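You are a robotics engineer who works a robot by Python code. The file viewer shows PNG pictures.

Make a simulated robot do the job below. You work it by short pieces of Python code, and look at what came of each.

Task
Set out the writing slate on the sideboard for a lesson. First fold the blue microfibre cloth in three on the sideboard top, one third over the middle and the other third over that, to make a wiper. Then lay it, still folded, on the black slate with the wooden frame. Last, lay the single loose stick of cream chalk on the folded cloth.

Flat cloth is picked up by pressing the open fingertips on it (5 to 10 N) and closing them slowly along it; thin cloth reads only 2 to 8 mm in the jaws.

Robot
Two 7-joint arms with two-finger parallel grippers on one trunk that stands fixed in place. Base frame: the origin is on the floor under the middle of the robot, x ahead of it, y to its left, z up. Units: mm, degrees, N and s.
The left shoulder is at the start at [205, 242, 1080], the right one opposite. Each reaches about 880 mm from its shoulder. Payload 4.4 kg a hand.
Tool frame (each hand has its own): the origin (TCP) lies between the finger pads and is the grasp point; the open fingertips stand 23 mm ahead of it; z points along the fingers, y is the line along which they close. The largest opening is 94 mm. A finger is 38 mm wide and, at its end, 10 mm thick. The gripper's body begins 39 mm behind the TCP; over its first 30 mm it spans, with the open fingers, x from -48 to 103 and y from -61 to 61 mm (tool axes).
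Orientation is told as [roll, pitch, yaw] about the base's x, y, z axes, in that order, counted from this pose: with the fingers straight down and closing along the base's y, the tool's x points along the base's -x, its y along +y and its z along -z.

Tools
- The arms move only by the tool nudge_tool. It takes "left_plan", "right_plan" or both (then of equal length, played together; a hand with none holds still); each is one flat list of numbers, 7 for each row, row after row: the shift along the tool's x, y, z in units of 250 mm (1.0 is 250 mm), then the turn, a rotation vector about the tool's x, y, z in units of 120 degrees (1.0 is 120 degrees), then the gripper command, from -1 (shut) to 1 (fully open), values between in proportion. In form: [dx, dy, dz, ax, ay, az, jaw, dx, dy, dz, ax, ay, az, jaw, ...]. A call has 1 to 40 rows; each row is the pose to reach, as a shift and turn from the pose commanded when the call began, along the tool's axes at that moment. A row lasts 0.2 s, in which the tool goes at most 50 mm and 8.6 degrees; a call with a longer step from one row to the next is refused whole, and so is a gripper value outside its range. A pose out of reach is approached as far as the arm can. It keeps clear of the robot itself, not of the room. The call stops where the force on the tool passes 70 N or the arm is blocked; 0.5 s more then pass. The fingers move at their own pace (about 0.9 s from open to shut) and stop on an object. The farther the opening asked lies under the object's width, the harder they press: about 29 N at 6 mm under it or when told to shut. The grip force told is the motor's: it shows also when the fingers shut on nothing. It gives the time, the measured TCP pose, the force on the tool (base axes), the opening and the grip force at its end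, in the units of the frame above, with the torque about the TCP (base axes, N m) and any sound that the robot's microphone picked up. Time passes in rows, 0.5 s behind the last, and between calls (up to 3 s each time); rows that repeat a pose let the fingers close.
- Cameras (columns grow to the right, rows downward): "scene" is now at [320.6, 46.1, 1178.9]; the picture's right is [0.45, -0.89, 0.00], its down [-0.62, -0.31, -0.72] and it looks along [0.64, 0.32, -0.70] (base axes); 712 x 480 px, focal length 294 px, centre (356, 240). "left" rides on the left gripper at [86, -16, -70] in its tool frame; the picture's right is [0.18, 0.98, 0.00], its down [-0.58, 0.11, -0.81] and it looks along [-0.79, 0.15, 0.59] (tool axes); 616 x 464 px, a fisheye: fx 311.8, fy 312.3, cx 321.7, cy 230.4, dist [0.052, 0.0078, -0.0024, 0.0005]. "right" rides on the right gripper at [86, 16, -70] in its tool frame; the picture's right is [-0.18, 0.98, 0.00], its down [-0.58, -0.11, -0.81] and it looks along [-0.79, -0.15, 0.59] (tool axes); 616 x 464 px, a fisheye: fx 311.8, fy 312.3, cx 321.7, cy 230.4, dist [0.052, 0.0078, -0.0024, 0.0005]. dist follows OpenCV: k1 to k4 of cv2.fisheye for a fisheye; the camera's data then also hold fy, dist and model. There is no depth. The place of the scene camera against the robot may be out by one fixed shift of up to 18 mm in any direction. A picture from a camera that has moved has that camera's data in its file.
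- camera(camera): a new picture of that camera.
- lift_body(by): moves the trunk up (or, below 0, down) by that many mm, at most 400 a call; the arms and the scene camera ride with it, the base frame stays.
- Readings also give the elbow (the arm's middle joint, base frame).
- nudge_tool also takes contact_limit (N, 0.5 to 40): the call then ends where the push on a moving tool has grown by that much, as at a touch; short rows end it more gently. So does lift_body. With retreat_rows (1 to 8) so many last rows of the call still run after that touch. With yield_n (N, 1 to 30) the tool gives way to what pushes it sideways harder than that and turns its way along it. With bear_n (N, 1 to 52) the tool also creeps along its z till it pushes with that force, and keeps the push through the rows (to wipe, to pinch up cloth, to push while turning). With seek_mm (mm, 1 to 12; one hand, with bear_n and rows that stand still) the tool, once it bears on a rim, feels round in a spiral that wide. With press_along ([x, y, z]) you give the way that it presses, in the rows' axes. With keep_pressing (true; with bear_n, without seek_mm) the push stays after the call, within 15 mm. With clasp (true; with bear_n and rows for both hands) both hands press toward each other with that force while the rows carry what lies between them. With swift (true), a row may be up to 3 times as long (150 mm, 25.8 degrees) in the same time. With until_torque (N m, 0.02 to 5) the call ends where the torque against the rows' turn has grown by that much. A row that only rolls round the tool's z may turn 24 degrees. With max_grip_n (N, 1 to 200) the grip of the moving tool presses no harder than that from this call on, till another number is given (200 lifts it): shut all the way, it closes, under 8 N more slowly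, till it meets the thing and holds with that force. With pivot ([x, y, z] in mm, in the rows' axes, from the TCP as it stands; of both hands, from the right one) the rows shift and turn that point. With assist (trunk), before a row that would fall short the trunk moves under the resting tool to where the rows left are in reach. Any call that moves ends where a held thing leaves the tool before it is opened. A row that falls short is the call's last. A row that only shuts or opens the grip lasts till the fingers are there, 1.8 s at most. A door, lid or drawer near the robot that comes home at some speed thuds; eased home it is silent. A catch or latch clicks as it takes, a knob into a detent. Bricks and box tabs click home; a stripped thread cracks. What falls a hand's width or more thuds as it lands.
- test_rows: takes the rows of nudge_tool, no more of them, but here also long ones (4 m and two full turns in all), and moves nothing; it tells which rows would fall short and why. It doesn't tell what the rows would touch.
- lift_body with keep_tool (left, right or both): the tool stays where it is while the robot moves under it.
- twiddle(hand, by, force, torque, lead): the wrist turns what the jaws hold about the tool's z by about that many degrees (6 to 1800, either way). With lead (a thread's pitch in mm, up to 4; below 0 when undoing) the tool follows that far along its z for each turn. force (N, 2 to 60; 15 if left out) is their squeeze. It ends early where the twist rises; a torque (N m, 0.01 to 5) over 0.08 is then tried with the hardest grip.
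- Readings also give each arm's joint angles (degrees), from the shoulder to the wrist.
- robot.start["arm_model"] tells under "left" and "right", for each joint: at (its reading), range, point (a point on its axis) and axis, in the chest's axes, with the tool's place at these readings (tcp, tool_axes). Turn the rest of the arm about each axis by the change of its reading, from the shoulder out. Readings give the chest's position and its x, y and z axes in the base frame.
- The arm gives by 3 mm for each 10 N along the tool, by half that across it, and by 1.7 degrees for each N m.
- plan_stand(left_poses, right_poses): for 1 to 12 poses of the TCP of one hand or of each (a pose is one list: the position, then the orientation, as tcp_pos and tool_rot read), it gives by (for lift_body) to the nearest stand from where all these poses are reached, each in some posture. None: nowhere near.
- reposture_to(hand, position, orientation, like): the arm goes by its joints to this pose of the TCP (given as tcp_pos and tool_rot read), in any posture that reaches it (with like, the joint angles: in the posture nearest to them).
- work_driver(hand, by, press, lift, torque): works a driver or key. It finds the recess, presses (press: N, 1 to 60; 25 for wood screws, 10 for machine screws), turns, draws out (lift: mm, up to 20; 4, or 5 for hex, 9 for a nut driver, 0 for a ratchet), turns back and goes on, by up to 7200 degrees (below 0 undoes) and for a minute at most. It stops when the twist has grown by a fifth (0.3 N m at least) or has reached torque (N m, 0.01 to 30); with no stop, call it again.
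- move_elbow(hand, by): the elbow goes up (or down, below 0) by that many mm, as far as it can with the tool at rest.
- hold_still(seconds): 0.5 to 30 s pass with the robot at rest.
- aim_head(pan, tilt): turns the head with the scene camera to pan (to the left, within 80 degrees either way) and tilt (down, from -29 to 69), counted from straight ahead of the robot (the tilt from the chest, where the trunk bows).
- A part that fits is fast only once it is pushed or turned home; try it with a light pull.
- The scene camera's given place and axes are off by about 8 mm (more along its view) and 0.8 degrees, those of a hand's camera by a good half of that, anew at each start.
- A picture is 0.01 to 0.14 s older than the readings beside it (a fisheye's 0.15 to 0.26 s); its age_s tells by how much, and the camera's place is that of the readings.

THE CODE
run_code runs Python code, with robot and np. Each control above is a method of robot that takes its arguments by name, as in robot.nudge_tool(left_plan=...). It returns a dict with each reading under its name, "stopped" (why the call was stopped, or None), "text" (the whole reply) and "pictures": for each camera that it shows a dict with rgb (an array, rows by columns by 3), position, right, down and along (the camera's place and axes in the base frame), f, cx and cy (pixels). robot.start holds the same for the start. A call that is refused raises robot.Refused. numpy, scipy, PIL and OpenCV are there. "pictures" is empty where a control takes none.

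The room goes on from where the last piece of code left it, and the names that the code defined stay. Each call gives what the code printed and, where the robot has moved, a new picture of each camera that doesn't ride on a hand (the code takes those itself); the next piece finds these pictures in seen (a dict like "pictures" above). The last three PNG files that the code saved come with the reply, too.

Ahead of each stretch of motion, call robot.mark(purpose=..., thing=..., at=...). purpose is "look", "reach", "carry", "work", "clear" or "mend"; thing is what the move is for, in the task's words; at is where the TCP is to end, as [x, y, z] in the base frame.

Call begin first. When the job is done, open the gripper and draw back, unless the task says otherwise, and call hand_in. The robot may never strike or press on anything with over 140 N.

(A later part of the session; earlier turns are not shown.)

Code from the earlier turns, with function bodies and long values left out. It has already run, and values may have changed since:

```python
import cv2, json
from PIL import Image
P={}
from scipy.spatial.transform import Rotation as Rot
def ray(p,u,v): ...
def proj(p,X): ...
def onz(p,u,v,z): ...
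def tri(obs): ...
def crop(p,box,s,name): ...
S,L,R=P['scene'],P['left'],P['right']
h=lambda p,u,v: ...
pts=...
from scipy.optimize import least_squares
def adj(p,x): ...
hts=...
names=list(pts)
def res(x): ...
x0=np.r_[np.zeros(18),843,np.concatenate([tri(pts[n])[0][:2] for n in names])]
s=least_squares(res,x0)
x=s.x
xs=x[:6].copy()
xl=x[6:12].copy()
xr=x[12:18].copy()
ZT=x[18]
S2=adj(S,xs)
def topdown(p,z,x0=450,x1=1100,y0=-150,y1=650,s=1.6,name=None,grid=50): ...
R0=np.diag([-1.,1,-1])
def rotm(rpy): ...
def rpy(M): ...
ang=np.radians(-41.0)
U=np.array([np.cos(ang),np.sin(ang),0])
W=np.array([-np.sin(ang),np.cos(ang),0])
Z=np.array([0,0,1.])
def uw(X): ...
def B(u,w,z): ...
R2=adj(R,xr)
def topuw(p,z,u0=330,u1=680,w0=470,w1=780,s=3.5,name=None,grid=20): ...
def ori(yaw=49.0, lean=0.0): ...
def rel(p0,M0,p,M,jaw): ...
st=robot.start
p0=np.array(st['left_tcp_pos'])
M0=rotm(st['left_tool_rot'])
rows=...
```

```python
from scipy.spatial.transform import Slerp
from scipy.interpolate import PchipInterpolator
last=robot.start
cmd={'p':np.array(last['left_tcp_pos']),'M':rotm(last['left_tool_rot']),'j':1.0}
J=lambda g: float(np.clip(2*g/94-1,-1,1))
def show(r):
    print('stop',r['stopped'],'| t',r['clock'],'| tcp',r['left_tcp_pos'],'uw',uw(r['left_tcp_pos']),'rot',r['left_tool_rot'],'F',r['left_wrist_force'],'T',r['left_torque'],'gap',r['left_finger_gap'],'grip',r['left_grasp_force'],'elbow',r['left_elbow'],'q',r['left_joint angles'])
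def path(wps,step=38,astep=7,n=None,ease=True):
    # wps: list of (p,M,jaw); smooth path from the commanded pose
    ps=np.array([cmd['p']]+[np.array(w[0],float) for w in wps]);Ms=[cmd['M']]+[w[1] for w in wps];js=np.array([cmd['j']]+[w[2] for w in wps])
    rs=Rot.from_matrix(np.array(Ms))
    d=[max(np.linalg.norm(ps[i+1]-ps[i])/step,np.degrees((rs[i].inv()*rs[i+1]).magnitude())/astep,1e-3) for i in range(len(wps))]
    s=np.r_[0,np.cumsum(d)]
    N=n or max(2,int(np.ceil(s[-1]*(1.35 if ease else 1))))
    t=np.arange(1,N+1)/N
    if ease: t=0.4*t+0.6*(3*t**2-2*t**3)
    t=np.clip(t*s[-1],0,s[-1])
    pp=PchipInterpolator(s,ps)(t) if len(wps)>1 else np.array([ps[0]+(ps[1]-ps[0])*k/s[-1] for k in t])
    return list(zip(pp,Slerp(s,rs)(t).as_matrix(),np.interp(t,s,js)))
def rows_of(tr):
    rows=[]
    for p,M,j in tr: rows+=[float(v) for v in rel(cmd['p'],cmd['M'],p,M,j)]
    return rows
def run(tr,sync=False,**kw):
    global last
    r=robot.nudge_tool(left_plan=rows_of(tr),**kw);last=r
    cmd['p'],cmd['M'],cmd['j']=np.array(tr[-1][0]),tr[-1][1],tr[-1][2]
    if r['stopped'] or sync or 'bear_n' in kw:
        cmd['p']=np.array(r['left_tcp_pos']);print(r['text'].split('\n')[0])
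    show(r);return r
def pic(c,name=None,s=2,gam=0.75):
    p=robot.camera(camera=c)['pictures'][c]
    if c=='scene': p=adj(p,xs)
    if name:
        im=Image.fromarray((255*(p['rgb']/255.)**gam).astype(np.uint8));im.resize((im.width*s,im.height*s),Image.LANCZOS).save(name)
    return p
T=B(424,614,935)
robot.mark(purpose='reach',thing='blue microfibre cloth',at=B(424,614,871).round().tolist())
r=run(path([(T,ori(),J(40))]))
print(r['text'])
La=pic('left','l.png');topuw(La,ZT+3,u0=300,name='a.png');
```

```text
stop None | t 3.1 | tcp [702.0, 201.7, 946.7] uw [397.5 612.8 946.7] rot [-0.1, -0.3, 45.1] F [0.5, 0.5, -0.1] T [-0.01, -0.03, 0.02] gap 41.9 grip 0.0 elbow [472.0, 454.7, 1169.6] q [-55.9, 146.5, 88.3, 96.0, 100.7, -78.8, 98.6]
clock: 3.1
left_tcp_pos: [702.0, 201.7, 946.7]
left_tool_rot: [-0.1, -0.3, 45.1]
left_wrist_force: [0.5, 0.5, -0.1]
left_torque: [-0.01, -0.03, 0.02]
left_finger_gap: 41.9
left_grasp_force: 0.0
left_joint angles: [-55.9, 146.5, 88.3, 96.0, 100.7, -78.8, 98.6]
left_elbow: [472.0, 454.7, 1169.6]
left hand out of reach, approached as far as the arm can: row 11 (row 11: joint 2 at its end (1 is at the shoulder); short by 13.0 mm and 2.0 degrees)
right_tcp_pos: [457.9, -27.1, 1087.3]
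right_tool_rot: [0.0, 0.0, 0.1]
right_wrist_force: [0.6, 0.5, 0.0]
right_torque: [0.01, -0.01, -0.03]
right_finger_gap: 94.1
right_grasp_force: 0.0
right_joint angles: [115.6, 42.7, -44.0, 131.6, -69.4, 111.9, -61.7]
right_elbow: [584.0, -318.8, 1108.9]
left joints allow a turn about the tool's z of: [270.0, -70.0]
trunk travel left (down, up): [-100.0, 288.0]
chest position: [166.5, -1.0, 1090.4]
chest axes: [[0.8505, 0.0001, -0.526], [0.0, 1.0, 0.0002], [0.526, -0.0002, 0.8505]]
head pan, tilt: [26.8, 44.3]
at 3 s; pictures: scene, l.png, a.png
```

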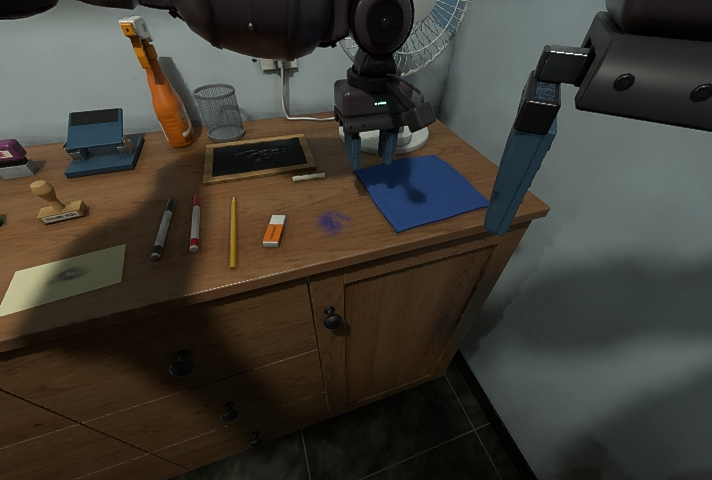

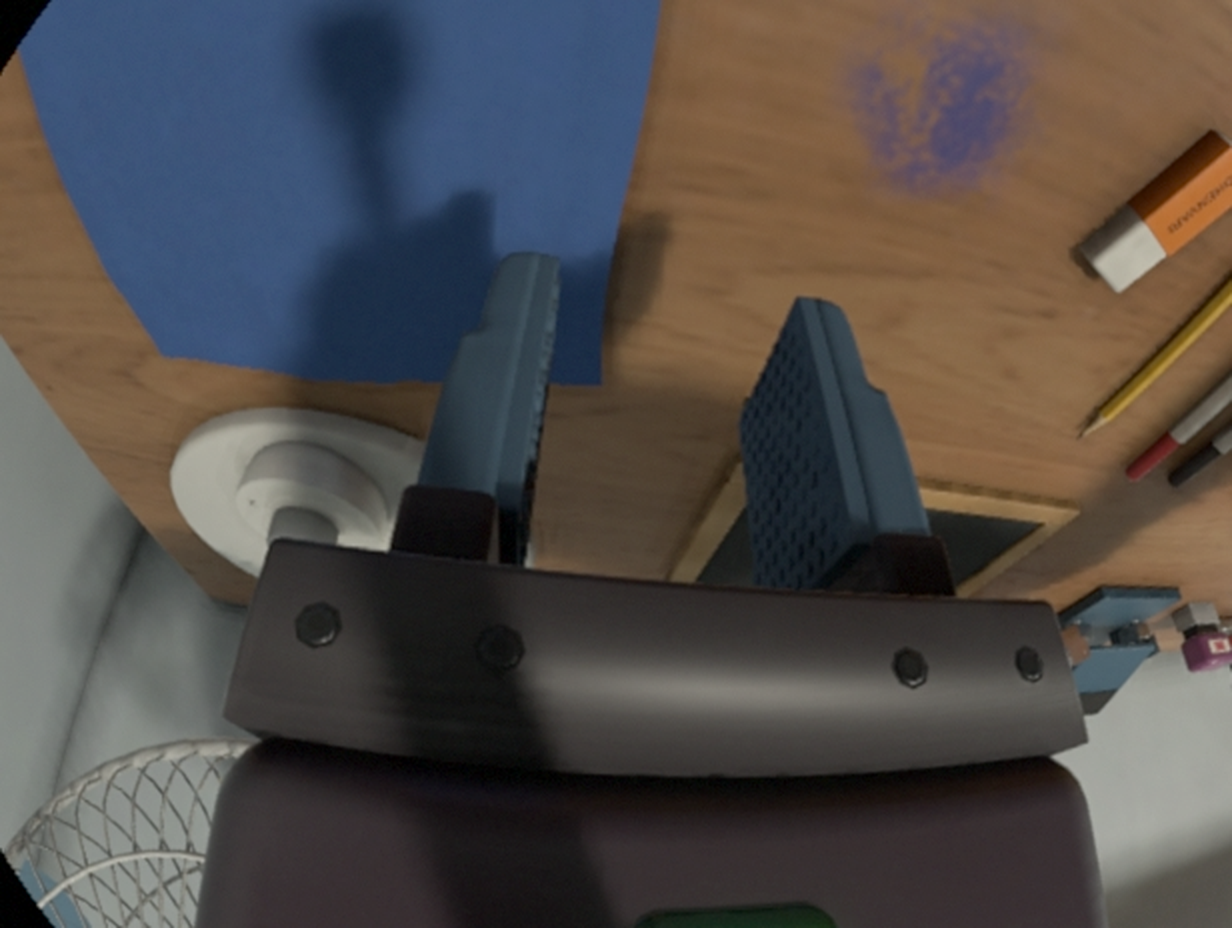

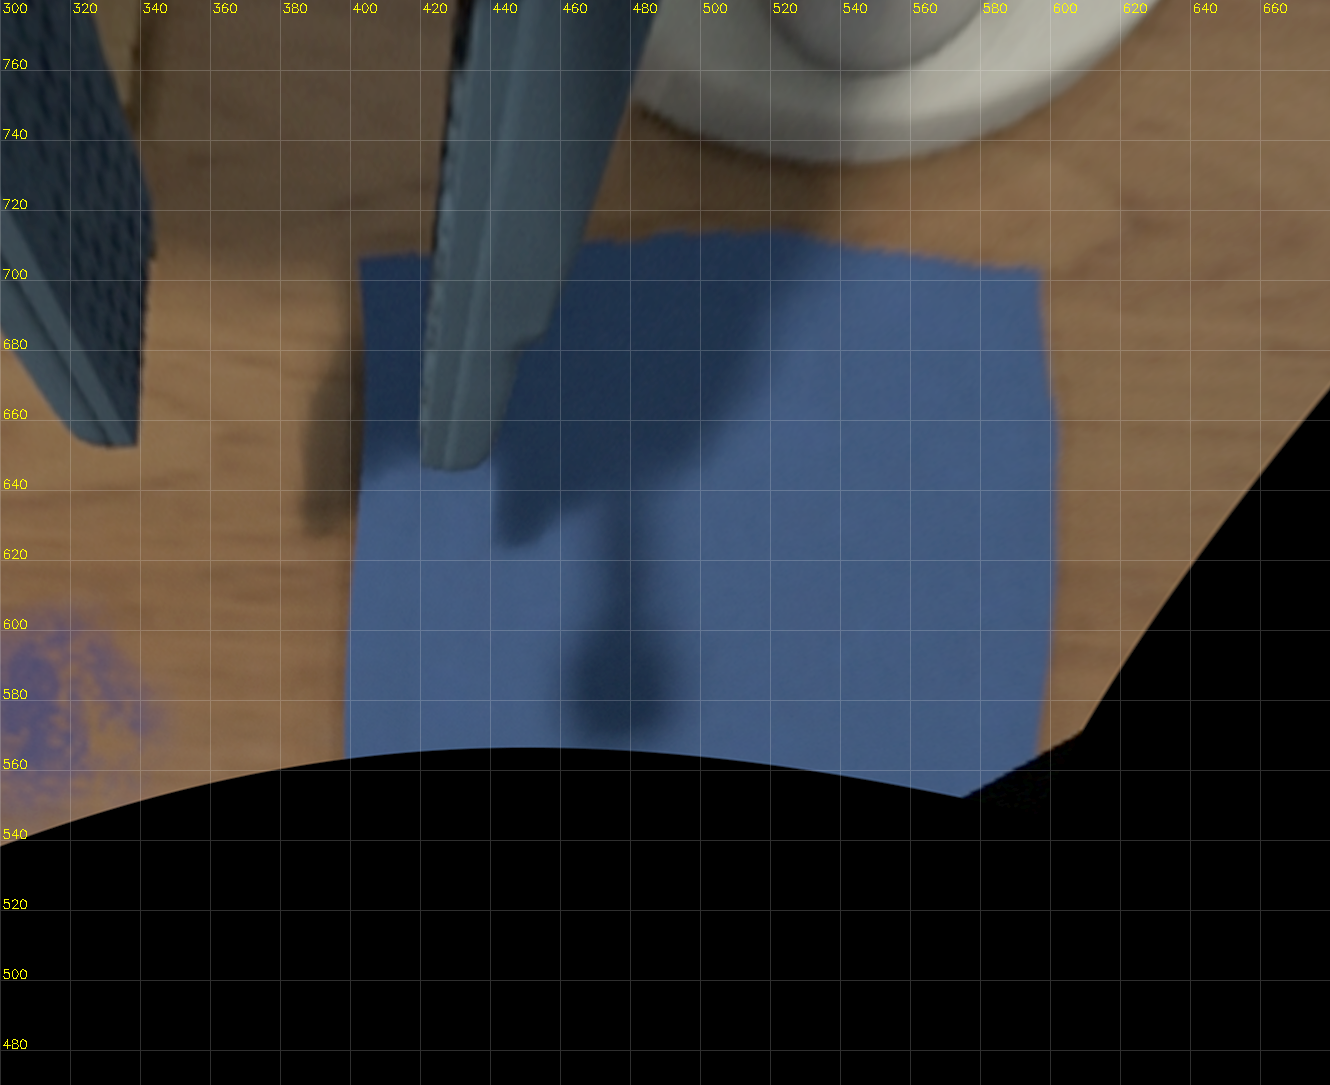

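```python
AM=robot.start['arm_model']['left']
def fk(q,r=None,AM=AM):
    r=r or last
    C=np.array(r['chest axes']).T;c0=np.array(r['chest position'])
    Rm=np.eye(3);t=np.zeros(3);P_=[]
    for i in range(7):
        a=np.array(AM['axis'][i]);pt=np.array(AM['point'][i])
        P_.append(C@(Rm@pt+t)+c0)
        Ri=Rot.from_rotvec(a/np.linalg.norm(a)*np.radians(q[i]-AM['at'][i])).as_matrix()
        t=Rm@(pt-Ri@pt)+t;Rm=Rm@Ri
    return C@(Rm@np.array(AM['tcp'])+t)+c0,C@Rm@np.array(AM['tool_axes']).T,P_
p,M,P_=fk(last['left_joint angles']);print(p,rpy(M),P_[3])
lo,hi=np.array(AM['range']).T
def ik(p,M,q0,ez=None):
    def f(q):
        a,b,P_=fk(q);e=list(a-p)+list(np.degrees(Rot.from_matrix(b@M.T).as_rotvec())*3)
        e+=list((q-q0)*0.01)
        if ez is not None:e.append((P_[3][2]-ez)*.2)
        return e
    s=least_squares(f,np.clip(q0,lo+.1,hi-.1),bounds=(lo,hi));return s.x,np.linalg.norm(s.fun[:6]),fk(s.x)[2][3]
q0=np.array(last['left_joint angles'])
np.set_printoptions(suppress=True,precision=1,linewidth=160)
for nm,p,M in [('p1',B(420,614,871),ori()),('mid',B(470,614,920),ori(49,15)),('end',B(520,614,880),ori(49,35)),('p2',B(580,614,871),ori()),('end2',B(480,614,885),ori(49,-35))]:
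    for ez in [None,1150,1100,1050,1000]:
        q,e,el=ik(p,M,q0,ez);print(nm,ez,q,round(e,1),el)
cmd['p']=np.array(last['left_tcp_pos']);cmd['M']=rotm(last['left_tool_rot'])
tr=path([(B(420,614,885),ori(),J(40))])
print(robot.test_rows(left_plan=rows_of(tr))['text'])
```

```text
[701.38611201 200.99038357 946.58662681] [-0.10073603 -0.3359937  45.08111794] [ 472.98779562  455.33566182 1169.42355688]
p1 None [-65.4 147.   90.   96.3  93.8 -68.2 102.8] 25.8 [ 474.1  462.8 1131.1]
p1 1150 [-64.2 147.   88.5  96.3  94.5 -67.5 102.8] 25.9 [ 474.4  461.7 1135.1]
p1 1100 [-66.  147.   90.8  96.3  93.5 -68.6 102.8] 25.8 [ 473.8  463.4 1129. ]
p1 1050 [-66.  147.   90.8  96.3  93.5 -68.5 102.8] 25.8 [ 473.8  463.4 1129. ]
p1 1000 [-66.  147.   90.8  96.3  93.5 -68.5 102.8] 25.8 [ 473.8  463.4 1129. ]
mid None [-59.2 147.   90.   93.7 100.3 -74.6 100.5] 83.5 [ 475.3  455.9 1156.5]
mid 1150 [-59.3 147.   90.2  93.7 100.2 -74.7 100.6] 83.5 [ 475.3  456.1 1155.9]
mid 1100 [-60.5 147.   91.7  93.7  99.5 -75.3 100.7] 83.5 [ 475.3  457.2 1151.9]
mid 1050 [-61.7 147.   93.2  93.7  98.8 -75.8 100.7] 83.7 [ 475.2  458.3 1147.8]
mid 1000 [-62.9 147.   94.7  93.8  98.1 -76.4 100.8] 83.9 [ 475.   459.4 1143.7]
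end None [-62.  147.   90.   93.3 100.1 -74.  100.1] 165.8 [ 475.1  459.  1144.9]
end 1150 [-61.9 147.   89.9  93.3 100.1 -74.  100.1] 165.8 [ 475.1  459.  1145.1]
end 1100 [-62.6 147.   90.7  93.3  99.7 -74.3 100.1] 165.8 [ 475.   459.6 1142.8]
end 1050 [-63.3 147.   91.5  93.3  99.4 -74.5 100.2] 165.8 [ 474.9  460.2 1140.6]
end 1000 [-63.9 147.   92.3  93.3  99.  -74.8 100.2] 165.9 [ 474.7  460.9 1138.3]
p2 None [-64.6 147.   90.   94.   92.1 -46.9 102.1] 146.3 [ 474.4  462.  1134.1]
p2 1150 [-64.4 147.   89.8  94.   92.3 -46.9 102.1] 146.3 [ 474.4  461.8 1134.9]
p2 1100 [-65.1 147.   90.6  94.   91.8 -47.1 102.1] 146.3 [ 474.2  462.4 1132.5]
p2 1050 [-65.8 147.   91.3  94.   91.4 -47.3 102.1] 146.3 [ 474.   463.1 1130.2]
p2 1000 [-66.  147.   91.6  94.   91.3 -47.4 102.1] 146.3 [ 473.9  463.3 1129.5]
end2 None [-66.  147.   87.8  97.2  80.6 -36.5 111.3] 6.7 [ 473.6  463.9 1127.5]
end2 1150 [-63.9 147.   85.   97.3  81.5 -35.2 111.7] 7.1 [ 474.3  462.  1134.6]
end2 1100 [-66.  147.   87.8  97.2  80.6 -36.5 111.3] 6.7 [ 473.6  463.9 1127.5]
end2 1050 [-66.  147.   87.8  97.2  80.6 -36.4 111.4] 6.7 [ 473.6  463.9 1127.4]
end2 1000 [-66.  147.   87.7  97.2  80.5 -36.4 111.4] 6.7 [ 473.6  463.9 1127.4]
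left hand would fall short: row 1, 2, 3 (row 1: joint 2 at its end (1 is at the shoulder); short by 18.0 mm and 1.0 degrees; another posture of the arm reaches the last pose; with assist the robot looks for a place from which the rows are in reach)
at 3 s; pictures: scene
```

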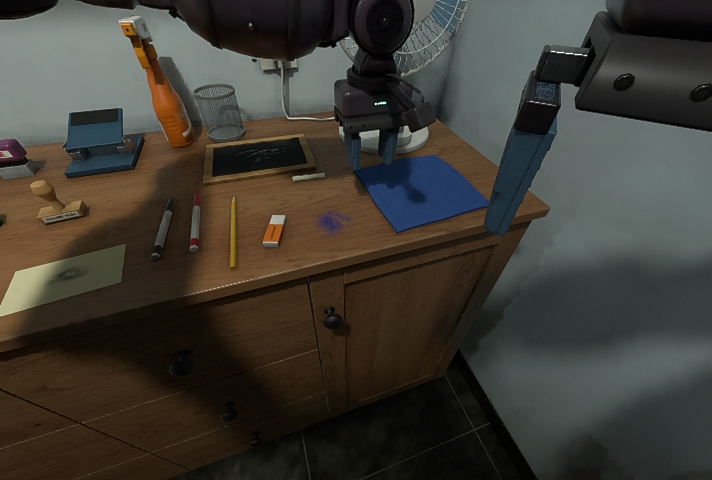

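```python
qs=np.array([124,33.5,-92,96,101,-79,99.])
for nm,p,M in [('p1',B(420,614,871),ori()),('mid',B(470,614,920),ori(49,15)),('end',B(520,614,880),ori(49,35)),('p2',B(580,614,871),ori()),('end2',B(480,614,885),ori(49,-35)),('slate',np.array([729,466,880]),ori(-48)),('chalk',np.array([712,331,870]),ori(-51))]:
    q,e,el=ik(p,M,qs);print(nm,q,round(e,1),el)
Sa=seen['scene'];Sa=adj(Sa,xs)
b=onz(Sa,180,143,ZT);print('bottle',b,uw(b)); 
o,d=ray(Sa,131,18);t=np.linalg.norm(b[:2]-o[:2])/np.linalg.norm(d[:2]);print('top',o+t*d)
def evalpath(qa,qb):
    T=[fk(qa+(qb-qa)*t) for t in np.linspace(0,1,21)]
    ps=np.array([t[0] for t in T]);a,b=ps[0],ps[-1];d=(b-a)/max(np.linalg.norm(b-a),1e-6)
    s=np.clip((ps-a)@d,0,np.linalg.norm(b-a));dev=np.linalg.norm(ps-a-s[:,None]*d,axis=1).max()
    return dev,ps,np.array([t[2][3] for t in T]),np.array([t[2][5] for t in T])
out=[]
for X in [400,450,500,550,600]:
  for Y in [250,300,350,400,450,500,550]:
    for Zz in [980,1040]:
      for ez in [1100,1170,1240]:
        q,e,el=ik(np.array([X,Y,Zz]),ori(30),np.array([124,60,-92,120,101,-79,99.]),ez)
        if e>1 or q[1]>88: continue
        dev,ps,els,wr=evalpath(q0,q)
        out.append((round(dev),X,Y,Zz,ez,round(ps[:,2].min()),round((ps@W).max()),q))
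out.sort(key=lambda t:t[0])
for o in out[:15]:print(o)
```

```text
p1 [119.   66.8 -95.4 100.4  95.6 -71.  107.2] 0.0 [ 520.3  449.8 1142.5]
mid [125.   54.7 -96.1  82.5 105.8 -90.  100.9] 0.0 [ 559.3  374.6 1157.2]
end [ 121.2   34.1  -99.2   51.   107.1 -108.6   89.3] 0.0 [ 591.2  254.6 1101.4]
p2 [119.8  42.  -92.6  63.5 100.8 -76.3  95.2] 0.0 [ 584.9  304.8 1109. ]
end2 [108.4  70.9 -84.2 105.7  73.7 -42.7 117.1] 0.0 [ 498.9  481.7 1106.4]
slate [110.1  89.4 -93.   87.3 101.5 -71.2 -27.5] 0.0 [ 409.8  552.2 1147.5]
chalk [113.7  82.5 -94.1 100.6  96.3 -70.2  -9.1] 0.0 [ 448.1  525.7 1145.6]
bottle [702.6 676.1 845.8] [ 86.7 971.2 845.8]
top [ 710.   671.6 1076.3]
(154, 600, 300, 1040, 1100, 947, 737, array([  83.4,   86.2,  -28.9,  121. ,  101. , -106.1,   88. ]))
(163, 500, 250, 1040, 1100, 947, 680, array([  82.3,   86.1,  -22.7,  139.1,  109.3, -105.4,  106.9]))
(178, 550, 250, 1040, 1100, 947, 709, array([  87.7,   83.7,  -30.6,  131. ,  104.9, -105.8,  101.4]))
(194, 550, 250, 980, 1100, 947, 717, array([ 85.6,  86.3, -40.3, 133.6,  98. , -96.2,  99.9]))
(202, 600, 250, 1040, 1100, 947, 739, array([  92.6,   80.6,  -37.2,  122.3,  101. , -106.1,   95.9]))
(216, 600, 250, 980, 1100, 947, 746, array([ 91.4,  83.1, -46.9, 124.7,  96.1, -96.4,  94.8]))
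(233, 600, 250, 980, 1240, 947, 768, array([ 146.4,   87.4, -114.4,  125.2,  104.2,  -72.2,   90.5]))
at 3 s; pictures: none, as the robot has not moved
```

```python
q,e,el=ik(B(420,614,935),ori(),np.array([119,67,-95,100,96,-71,107.]))
dev,ps,els,wr=evalpath(q0,q);print(q,dev);print(np.array([uw(p) for p in ps[::2]]));print(els[::2])
out=[]
for X in [520,560,600,640]:
  for Y in [250,300,350,400]:
    for Zz in [960,1000,1040]:
      for ez in [1100,1150,1200]:
        q,e,el=ik(np.array([X,Y,Zz]),ori(45),np.array([114,85,-92,120,101,-79,99.]),ez)
        if e>1 or q[1]>104: continue
        dev,ps,els,wr=evalpath(q0,q)
        ln=np.linalg.norm(np.diff(ps,axis=0),axis=1).sum()+np.linalg.norm(ps[-1]-B(420,614,900))
        out.append((round(dev),round(ln),X,Y,Zz,ez,round(ps[:,2].min()),round((ps@W).max()),q))
out.sort(key=lambda t:t[1])
for o in out[:25]:print(o)
```

```text
[124.   69.2 -92.9 101.3  99.9 -76.8 106.3] 338.9028359727411
[[ 397.5  611.8  946.6]
 [ 345.7  690.6 1003.3]
 [ 276.6  755.1 1048.5]
 [ 206.3  798.9 1064.3]
 [ 157.   821.5 1045.4]
 [ 146.7  824.  1002.1]
 [ 179.5  806.3  954.3]
 [ 243.2  768.8  919.9]
 [ 316.3  716.   907.1]
 [ 378.7  659.   913.8]
 [ 420.   614.   935. ]]
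[[ 473.   455.3 1169.4]
 [ 429.   482.5 1227.6]
 [ 374.6  514.4 1255.4]
 [ 324.2  547.2 1251.1]
 [ 291.3  575.7 1220.2]
 [ 285.1  594.4 1174.2]
 [ 307.9  598.4 1128. ]
 [ 354.7  585.2 1096.4]
 [ 414.   554.8 1090.7]
 [ 471.1  509.8 1116. ]
 [ 510.9  455.1 1170.4]]
(104, 634, 560, 350, 1000, 1150, 947, 709, array([ 63.9, 102. , -21.7, 126.9, 103.3, -90.8,  94.7]))
(111, 637, 520, 350, 960, 1100, 947, 690, array([ 33.4,  95.6,   6.5, 133.3,  97. , -93. ,  98. ]))
(123, 642, 560, 350, 960, 1150, 947, 719, array([ 66.8, 102.5, -32. , 128.3,  99.2, -84.5,  94.9]))
(123, 647, 560, 350, 960, 1100, 947, 719, array([ 51.8,  94.9, -12.1, 127.4,  96. , -93.1,  95.9]))
(90, 650, 560, 350, 1040, 1150, 947, 704, array([ 66.1, 101.1, -16.8, 125. , 106.9, -97.1,  95. ]))
(106, 652, 560, 350, 1000, 1100, 947, 713, array([ 54.3,  94. ,  -7.2, 126.3,  99.9, -99.4,  96.4]))
(133, 654, 520, 300, 1000, 1150, 947, 687, array([ 75.4, 100.4, -30.3, 136.6, 104.6, -90.6, 106.5]))
(147, 659, 520, 300, 960, 1100, 947, 695, array([ 60.4,  93.8, -19.3, 137.1,  97.1, -93. , 107.9]))
(151, 663, 520, 300, 960, 1150, 947, 698, array([ 78.6, 100.8, -41.7, 138.1,  99. , -84.5, 106.8]))
(134, 663, 520, 300, 1000, 1100, 947, 688, array([ 62.6,  92.7, -13.3, 135.9, 102.4, -99.2, 108.5]))
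(159, 665, 560, 300, 960, 1100, 947, 721, array([ 72. ,  91.7, -31.5, 130.7,  95.8, -93.1, 104.9]))
(120, 667, 520, 300, 1040, 1150, 947, 680, array([ 76.7,  99.3, -23.8, 134.5, 109.6, -96.9, 106.9]))
(143, 669, 560, 300, 1000, 1100, 947, 714, array([ 73.1,  90.6, -25. , 129.5, 100.1, -99.4, 105.5]))
(145, 669, 560, 300, 1000, 1150, 947, 717, array([ 90. ,  97.3, -46.5, 130.4, 102.7, -90.8, 103.8]))
(90, 669, 600, 400, 1000, 1150, 947, 746, array([ 63.8, 102.3, -24. , 116.6, 102. , -90.9,  84.1]))
(94, 674, 560, 350, 1040, 1100, 947, 709, array([  59.3,   92.7,   -4.8,  124.6,  103.4, -105.9,   97.4]))
(137, 674, 600, 350, 960, 1100, 947, 748, array([ 67. ,  92.9, -27.6, 121.1,  95. , -93.2,  93.6]))
(166, 678, 560, 300, 960, 1150, 947, 727, array([ 92.7,  97.6, -56.7, 131.6,  98. , -84.6, 104. ]))
(121, 678, 600, 350, 1000, 1100, 947, 742, array([ 68.3,  91.9, -21.8, 120. ,  97.9, -99.6,  93.9]))
(123, 678, 600, 350, 1000, 1150, 947, 744, array([ 85.7,  98.9, -44.6, 120.9, 101.6, -90.9,  92.5]))
(111, 678, 600, 400, 960, 1150, 947, 755, array([ 66.7, 102.7, -33.8, 117.9,  99.4, -84.5,  84.2]))
(130, 680, 560, 300, 1040, 1150, 947, 710, array([ 89.9,  96.3, -38.9, 128.4, 106.8, -97.1, 104.1]))
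(110, 682, 600, 400, 960, 1100, 947, 754, array([ 50.7,  95.1, -12.1, 117. ,  95. , -93.2,  85.2]))
(177, 683, 600, 300, 960, 1100, 947, 747, array([ 81. ,  89. , -40.8, 123.8,  94.7, -93.2, 101.8]))
(74, 683, 600, 400, 1040, 1150, 947, 742, array([ 65.7, 101.5, -19.3, 114.9, 104.3, -97.3,  84.3]))
at 3 s; pictures: none, as the robot has not moved
```

```python
Bp=np.array([570,305,1000.])
q,e,el=ik(Bp,ori(45),np.array([80,92,-33,130,101,-95,104.]),1120)
dev,ps,els,wr=evalpath(q0,q);print(q,e,dev);print(np.array([uw(p) for p in ps[::4]]))
robot.mark(purpose='mend',thing='blue microfibre cloth',at=Bp.tolist())
r=robot.reposture_to(hand='left',position=Bp.tolist(),orientation=[0,0,45],like=[float(v) for v in q]);last=r;show(r)
cmd['p']=np.array(last['left_tcp_pos']);cmd['M']=rotm(last['left_tool_rot'])
tr=path([(B(420,614,915),ori(),J(40)),(B(420,614,871),ori(),J(40)),(B(470,614,920),ori(49,15),J(0)),(B(520,614,880),ori(49,30),J(0)),(B(580,614,920),ori(49,0),J(0)),(B(580,614,871),ori(49,0),J(0))],ease=False)
print(len(tr),robot.test_rows(left_plan=rows_of(tr))['text'])
Lb=pic('left','l.png')
```

```text
[ 78.9  93.3 -32.9 127.9 100.8 -96.  103.2] 9.289549733151616e-05 141.0617766233392
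[[ 397.5  611.8  946.6]
 [ 315.6  680.5 1030.5]
 [ 223.7  716.7 1071. ]
 [ 170.   714.1 1056. ]
 [ 180.6  674.9 1018.9]
 [ 230.1  604.1 1000. ]]
stop None | t 10.0 | tcp [569.2, 303.8, 999.4] uw [230.3 602.7 999.4] rot [0.1, 0.2, 45.0] F [0.1, -0.4, 0.1] T [0.0, 0.01, 0.01] gap 41.9 grip 0.1 elbow [365.2, 583.0, 1112.5] q [77.7, 92.4, -31.7, 127.8, 100.5, -96.7, 103.4]
17 every row is in reach
at 10 s; pictures: scene, l.png
```

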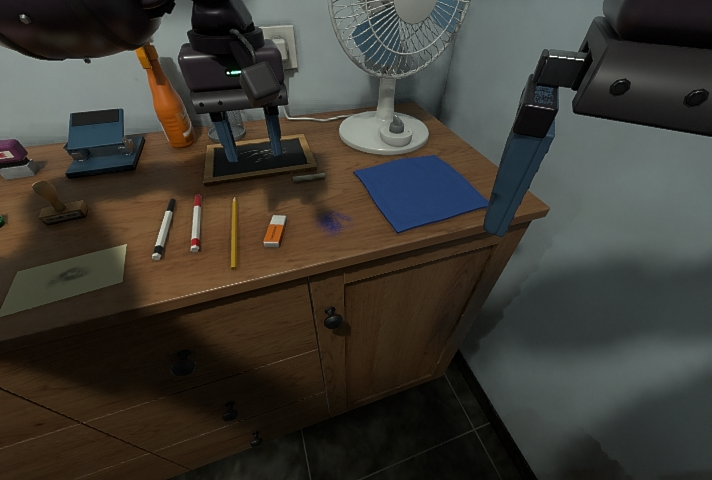

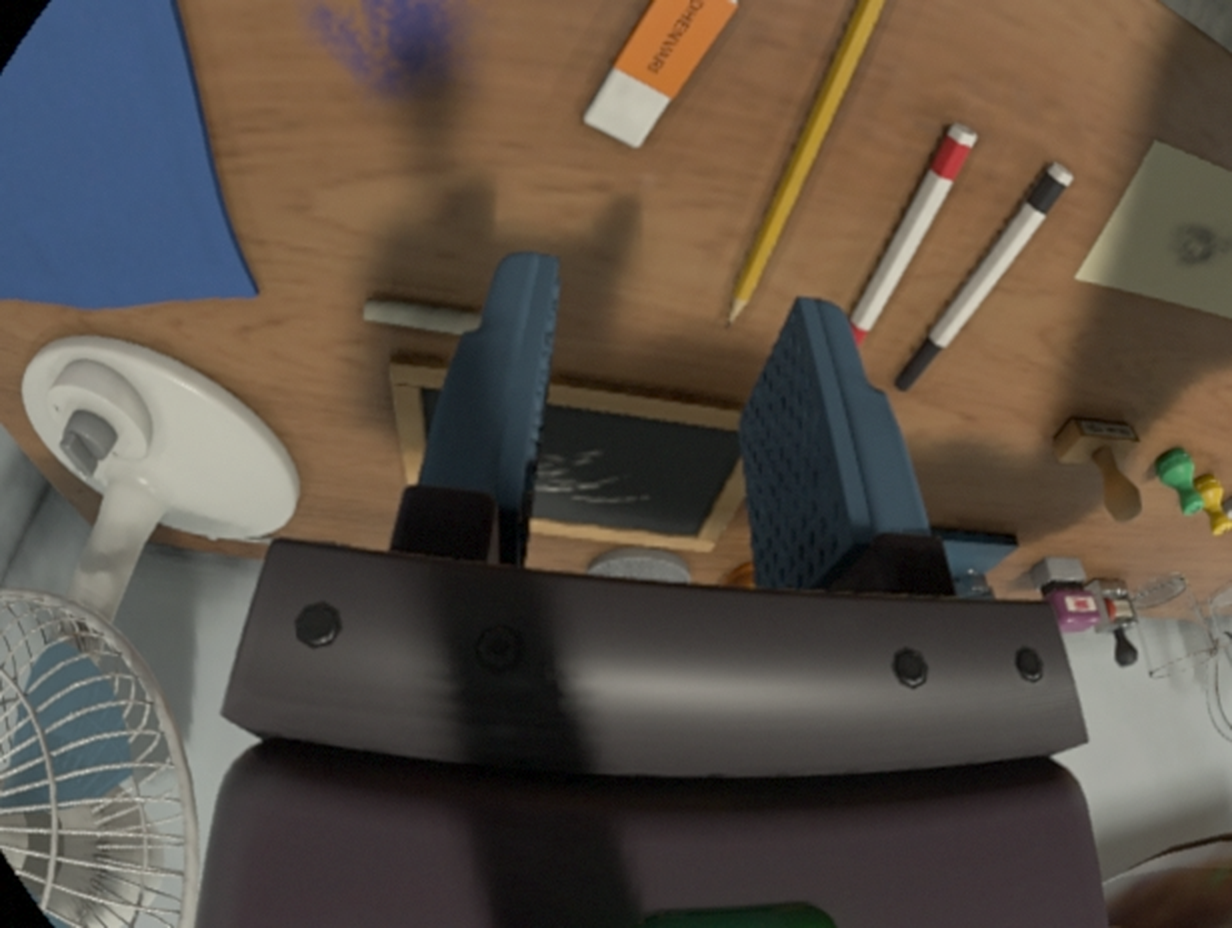

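```python
np.set_printoptions(suppress=True,precision=1,linewidth=160)
for nm,obs in {'FL':[h(L,442,440),h(La,601,385),h(Lb,258,295)],
 'pencil tip':[h(L,700,283),h(La,1079,436),h(Lb,728,325)],
 'slate nl':[h(L,826,316),h(La,1079,511)],
 'slate nr':[h(L,540,437),h(Lb,390,364),h(R,1134,380)],
 'paper':[h(L,926,27),h(Lb,1076,278)],
 'chalk r':[h(L,494,416),h(Lb,366,310),h(R,1115,371)],
 'eraser':[h(L,517,238),h(La,1121,292),h(Lb,639,147)]}.items():
    X,e=tri(obs);print(nm,X,uw(X),e)
a=topuw(La,848,u0=330,u1=640,w0=540,w1=760,s=3);b=topuw(Lb,848,u0=330,u1=640,w0=540,w1=760,s=3)
Image.fromarray(np.vstack([a,b])).save('a.png')
```

```text
FL [764.6 265.2 851.4] [403.1 701.8 851.4] [1.5, 1.2, 2.5]
pencil tip [594.1 413.1 854.2] [177.4 701.5 854.2] [2.1, 1.2, 2.5]
slate nl [596.5 488.2 859.7] [129.9 759.8 859.7] [1.3, 1.3]
slate nr [749.1 337.7 849. ] [343.8 746.3 849. ] [1.9, 0.9, 1.3]
paper [435.2 474.1 852.5] [ 17.4 643.3 852.5] [1.9, 1.9]
chalk r [726.6 305.3 853.8] [348.1 707.1 853.8] [1.3, 1.8, 0.6]
eraser [576.  315.  862.6] [228.1 615.6 862.6] [2.6, 1.3, 2.2]
at 10 s; pictures: a.png
```

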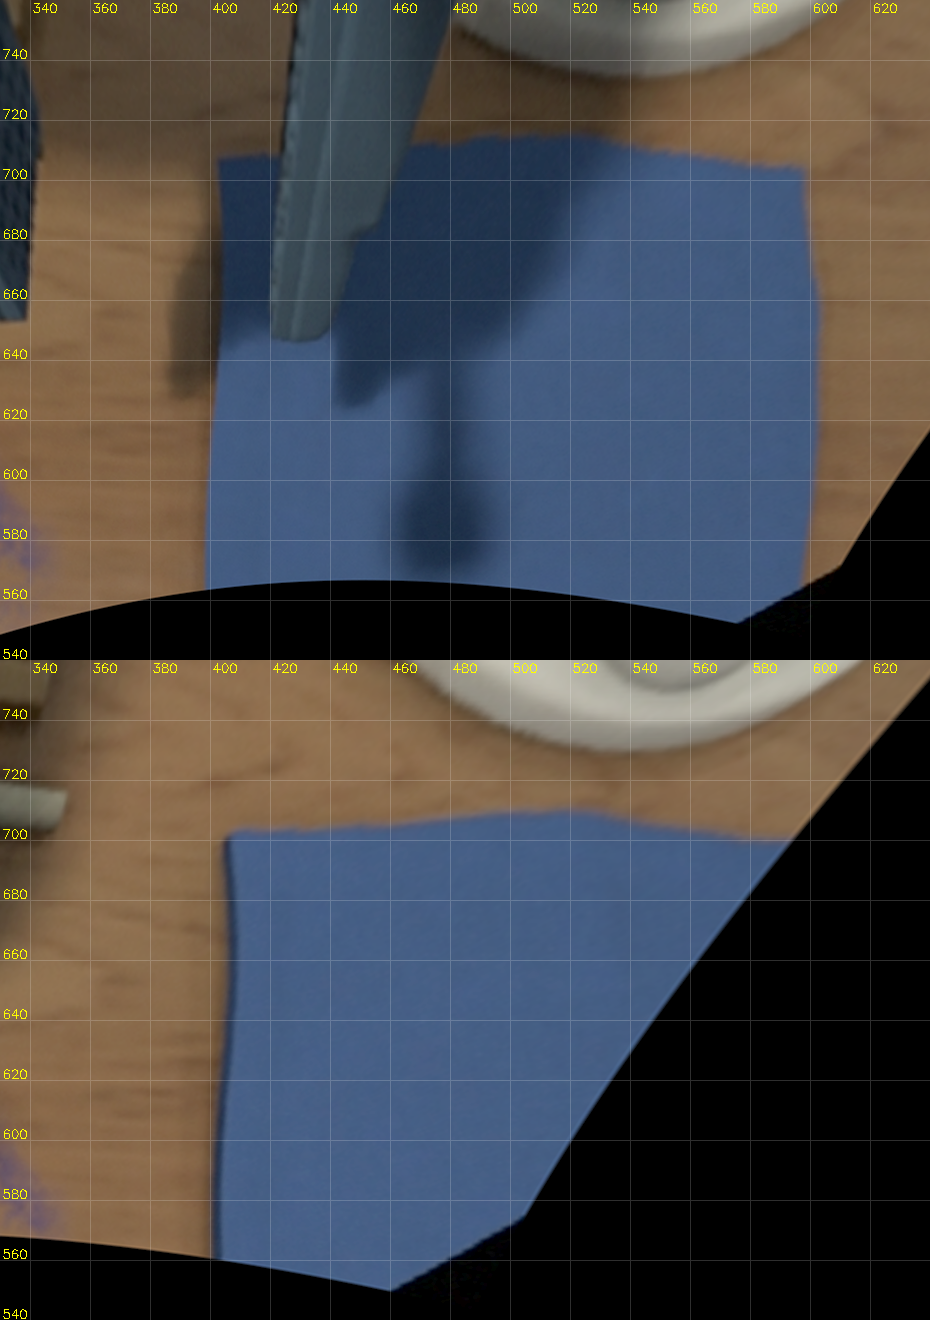

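```python
robot.mark(purpose='reach',thing='blue microfibre cloth',at=B(424,611,874).round().tolist())
r=run(path([(B(390,610,925),ori(),J(35)),(B(424,611,888),ori(),J(35))]))
Lc=pic('left')
def drawtool(p,r,name,extra=()):
    im=(255*(p['rgb']/255.)**.7).astype(np.uint8);im=cv2.resize(im,None,fx=2,fy=2,interpolation=cv2.INTER_CUBIC)
    P0=np.array(r['left_tcp_pos']);M=rotm(r['left_tool_rot']);g=r['left_finger_gap']/2
    for sx in(-19,19):
        for sy in(-g,g):
            X=P0+M@np.array([sx,sy,23]);q=proj(p,X)[0]*2+.5;cv2.circle(im,(int(q[0]),int(q[1])),3,(255,0,0),-1)
            X[2]=851;q=proj(p,X)[0]*2+.5;cv2.circle(im,(int(q[0]),int(q[1])),3,(0,255,0),-1)
    Image.fromarray(im).save(name)
drawtool(Lc,r,'l.png')
```

```text
stop None | t 12.2 | tcp [723.9, 184.4, 888.1] uw [425.4 614.1 888.1] rot [-0.2, 0.0, 48.9] F [0.3, -0.1, 0.3] T [-0.01, -0.02, 0.01] gap 34.8 grip 0.1 elbow [507.8, 453.9, 1000.2] q [88.5, 58.3, -48.1, 99.3, 77.0, -99.4, 105.3]
at 12 s; pictures: scene, l.png
```

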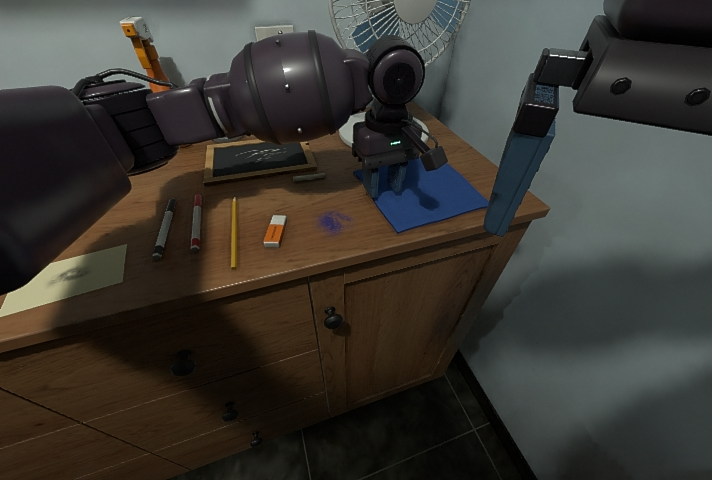

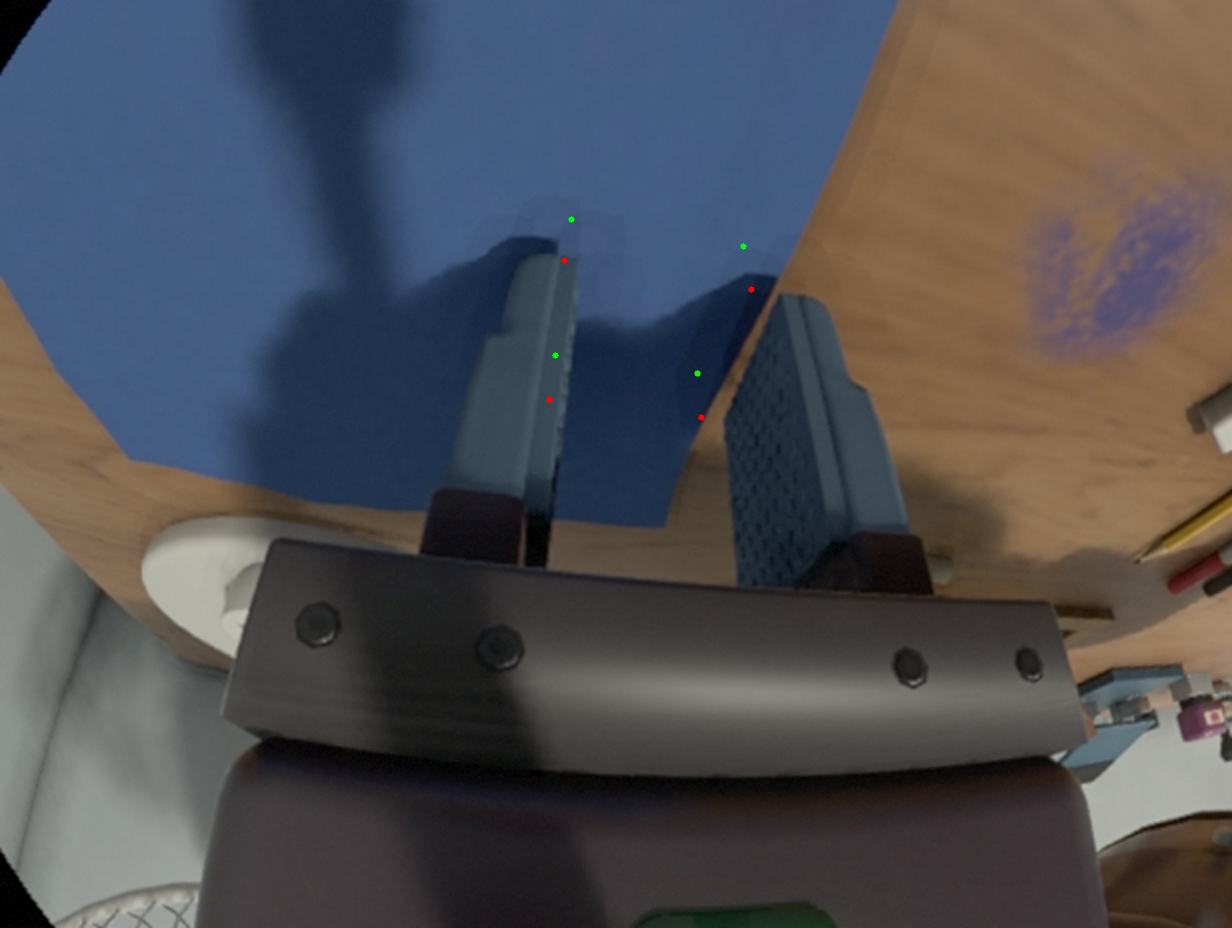

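```python
tr=[(B(424,611,z),ori(),J(35)) for z in (883,878,874,870,866)]
r=run(tr,contact_limit=4);print(r['text'])
Ld=pic('left');drawtool(Ld,r,'l.png')
```

```text
clock: 13.6
stop stopped in row 5 (left hand): the force on the tool changed by as much as was asked; the commanded pose now lies on the row's line, as far along as the tool got | t 13.6 | tcp [721.2, 183.7, 876.7] uw [423.8 611.8 876.7] rot [-0.3, 0.0, 48.9] F [0.9, -0.5, 1.9] T [-0.01, -0.03, -0.01] gap 34.8 grip 0.0 elbow [508.2, 453.2, 1000.0] q [88.0, 58.4, -49.3, 99.5, 76.6, -97.8, 105.5]
clock: 13.6
left_tcp_pos: [721.2, 183.7, 876.7]
left_tool_rot: [-0.3, 0.0, 48.9]
left_wrist_force: [0.9, -0.5, 1.9]
left_torque: [-0.01, -0.03, -0.01]
left_finger_gap: 34.8
left_grasp_force: 0.0
left_joint angles: [88.0, 58.4, -49.3, 99.5, 76.6, -97.8, 105.5]
left_elbow: [508.2, 453.2, 1000.0]
right_tcp_pos: [457.7, -27.0, 1087.1]
right_tool_rot: [0.0, 0.0, 0.0]
right_wrist_force: [-0.4, 0.3, 0.7]
right_torque: [-0.03, -0.01, -0.02]
right_finger_gap: 94.1
right_grasp_force: 0.0
right_joint angles: [115.1, 42.7, -44.1, 131.5, -69.6, 111.9, -61.9]
right_elbow: [581.7, -322.9, 1108.4]
left joints allow a turn about the tool's z of: [280.0, -70.0]
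trunk travel left (down, up): [-101.0, 288.0]
chest position: [166.1, 0.4, 1091.9]
chest axes: [[0.8529, 0.0, -0.5221], [0.0, 1.0, 0.0001], [0.5221, 0.0, 0.8529]]
head pan, tilt: [26.8, 44.3]
stopped in row 5 (left hand): the force on the tool changed by as much as was asked; the commanded pose now lies on the row's line, as far along as the tool got
at 14 s; pictures: scene, l.png
```

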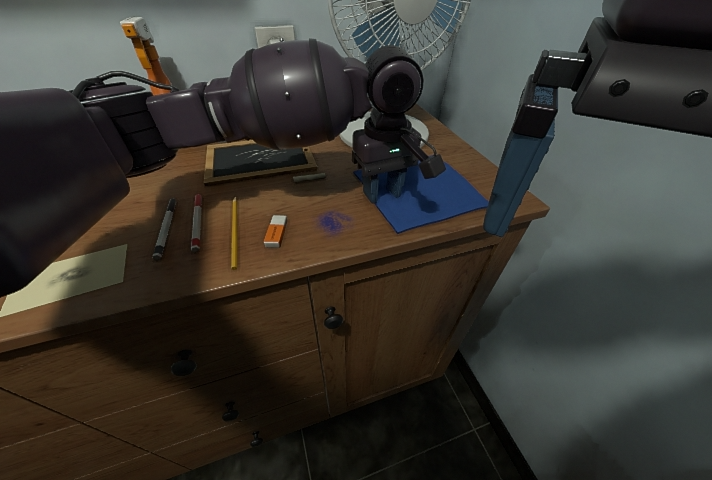

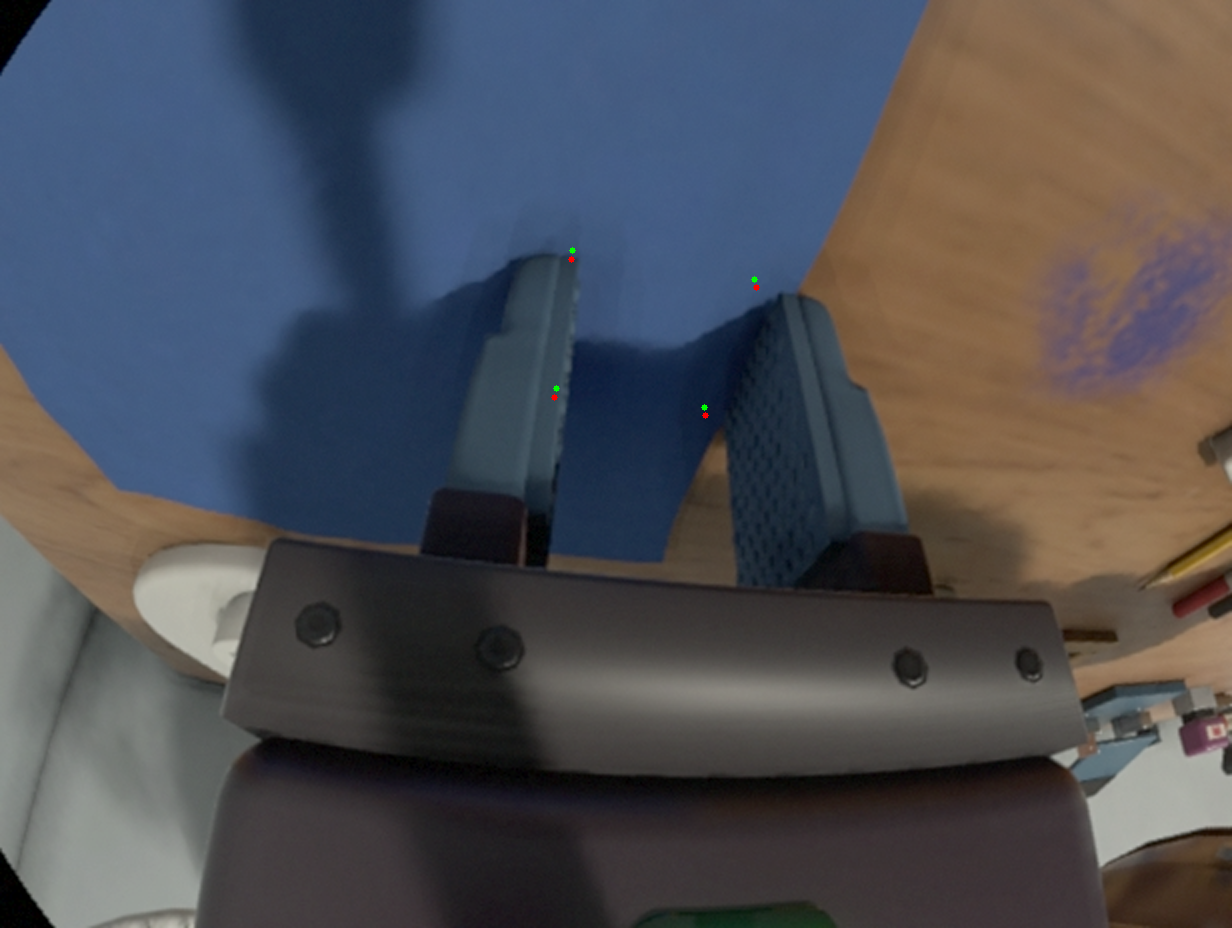

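```python
robot.mark(purpose='work',thing='blue microfibre cloth',at=B(438,611,876).round().tolist())
p0=cmd['p'].copy()
gs=[35,35,35,31,27,23,19,15,11,7,3,0,0,0]
tr=[(p0+U*min(14,(35-g)*0.45),ori(),J(g)) for g in gs]
r=run(tr,bear_n=7)
Le=pic('left','l.png');Se=pic('scene');crop(Se,(320,120,520,250),6,'a.png')
```

```text
clock: 17.0
stop None | t 17.0 | tcp [732.4, 175.4, 877.8] uw [437.7 612.9 877.8] rot [-0.3, -0.1, 48.8] F [-0.3, 1.6, 7.5] T [0.02, 0.08, -0.04] gap 4.2 grip 29.0 elbow [514.9, 443.9, 994.1] q [89.2, 56.6, -49.7, 97.0, 76.0, -98.1, 104.8]
at 17 s; pictures: scene, l.png, a.png
```

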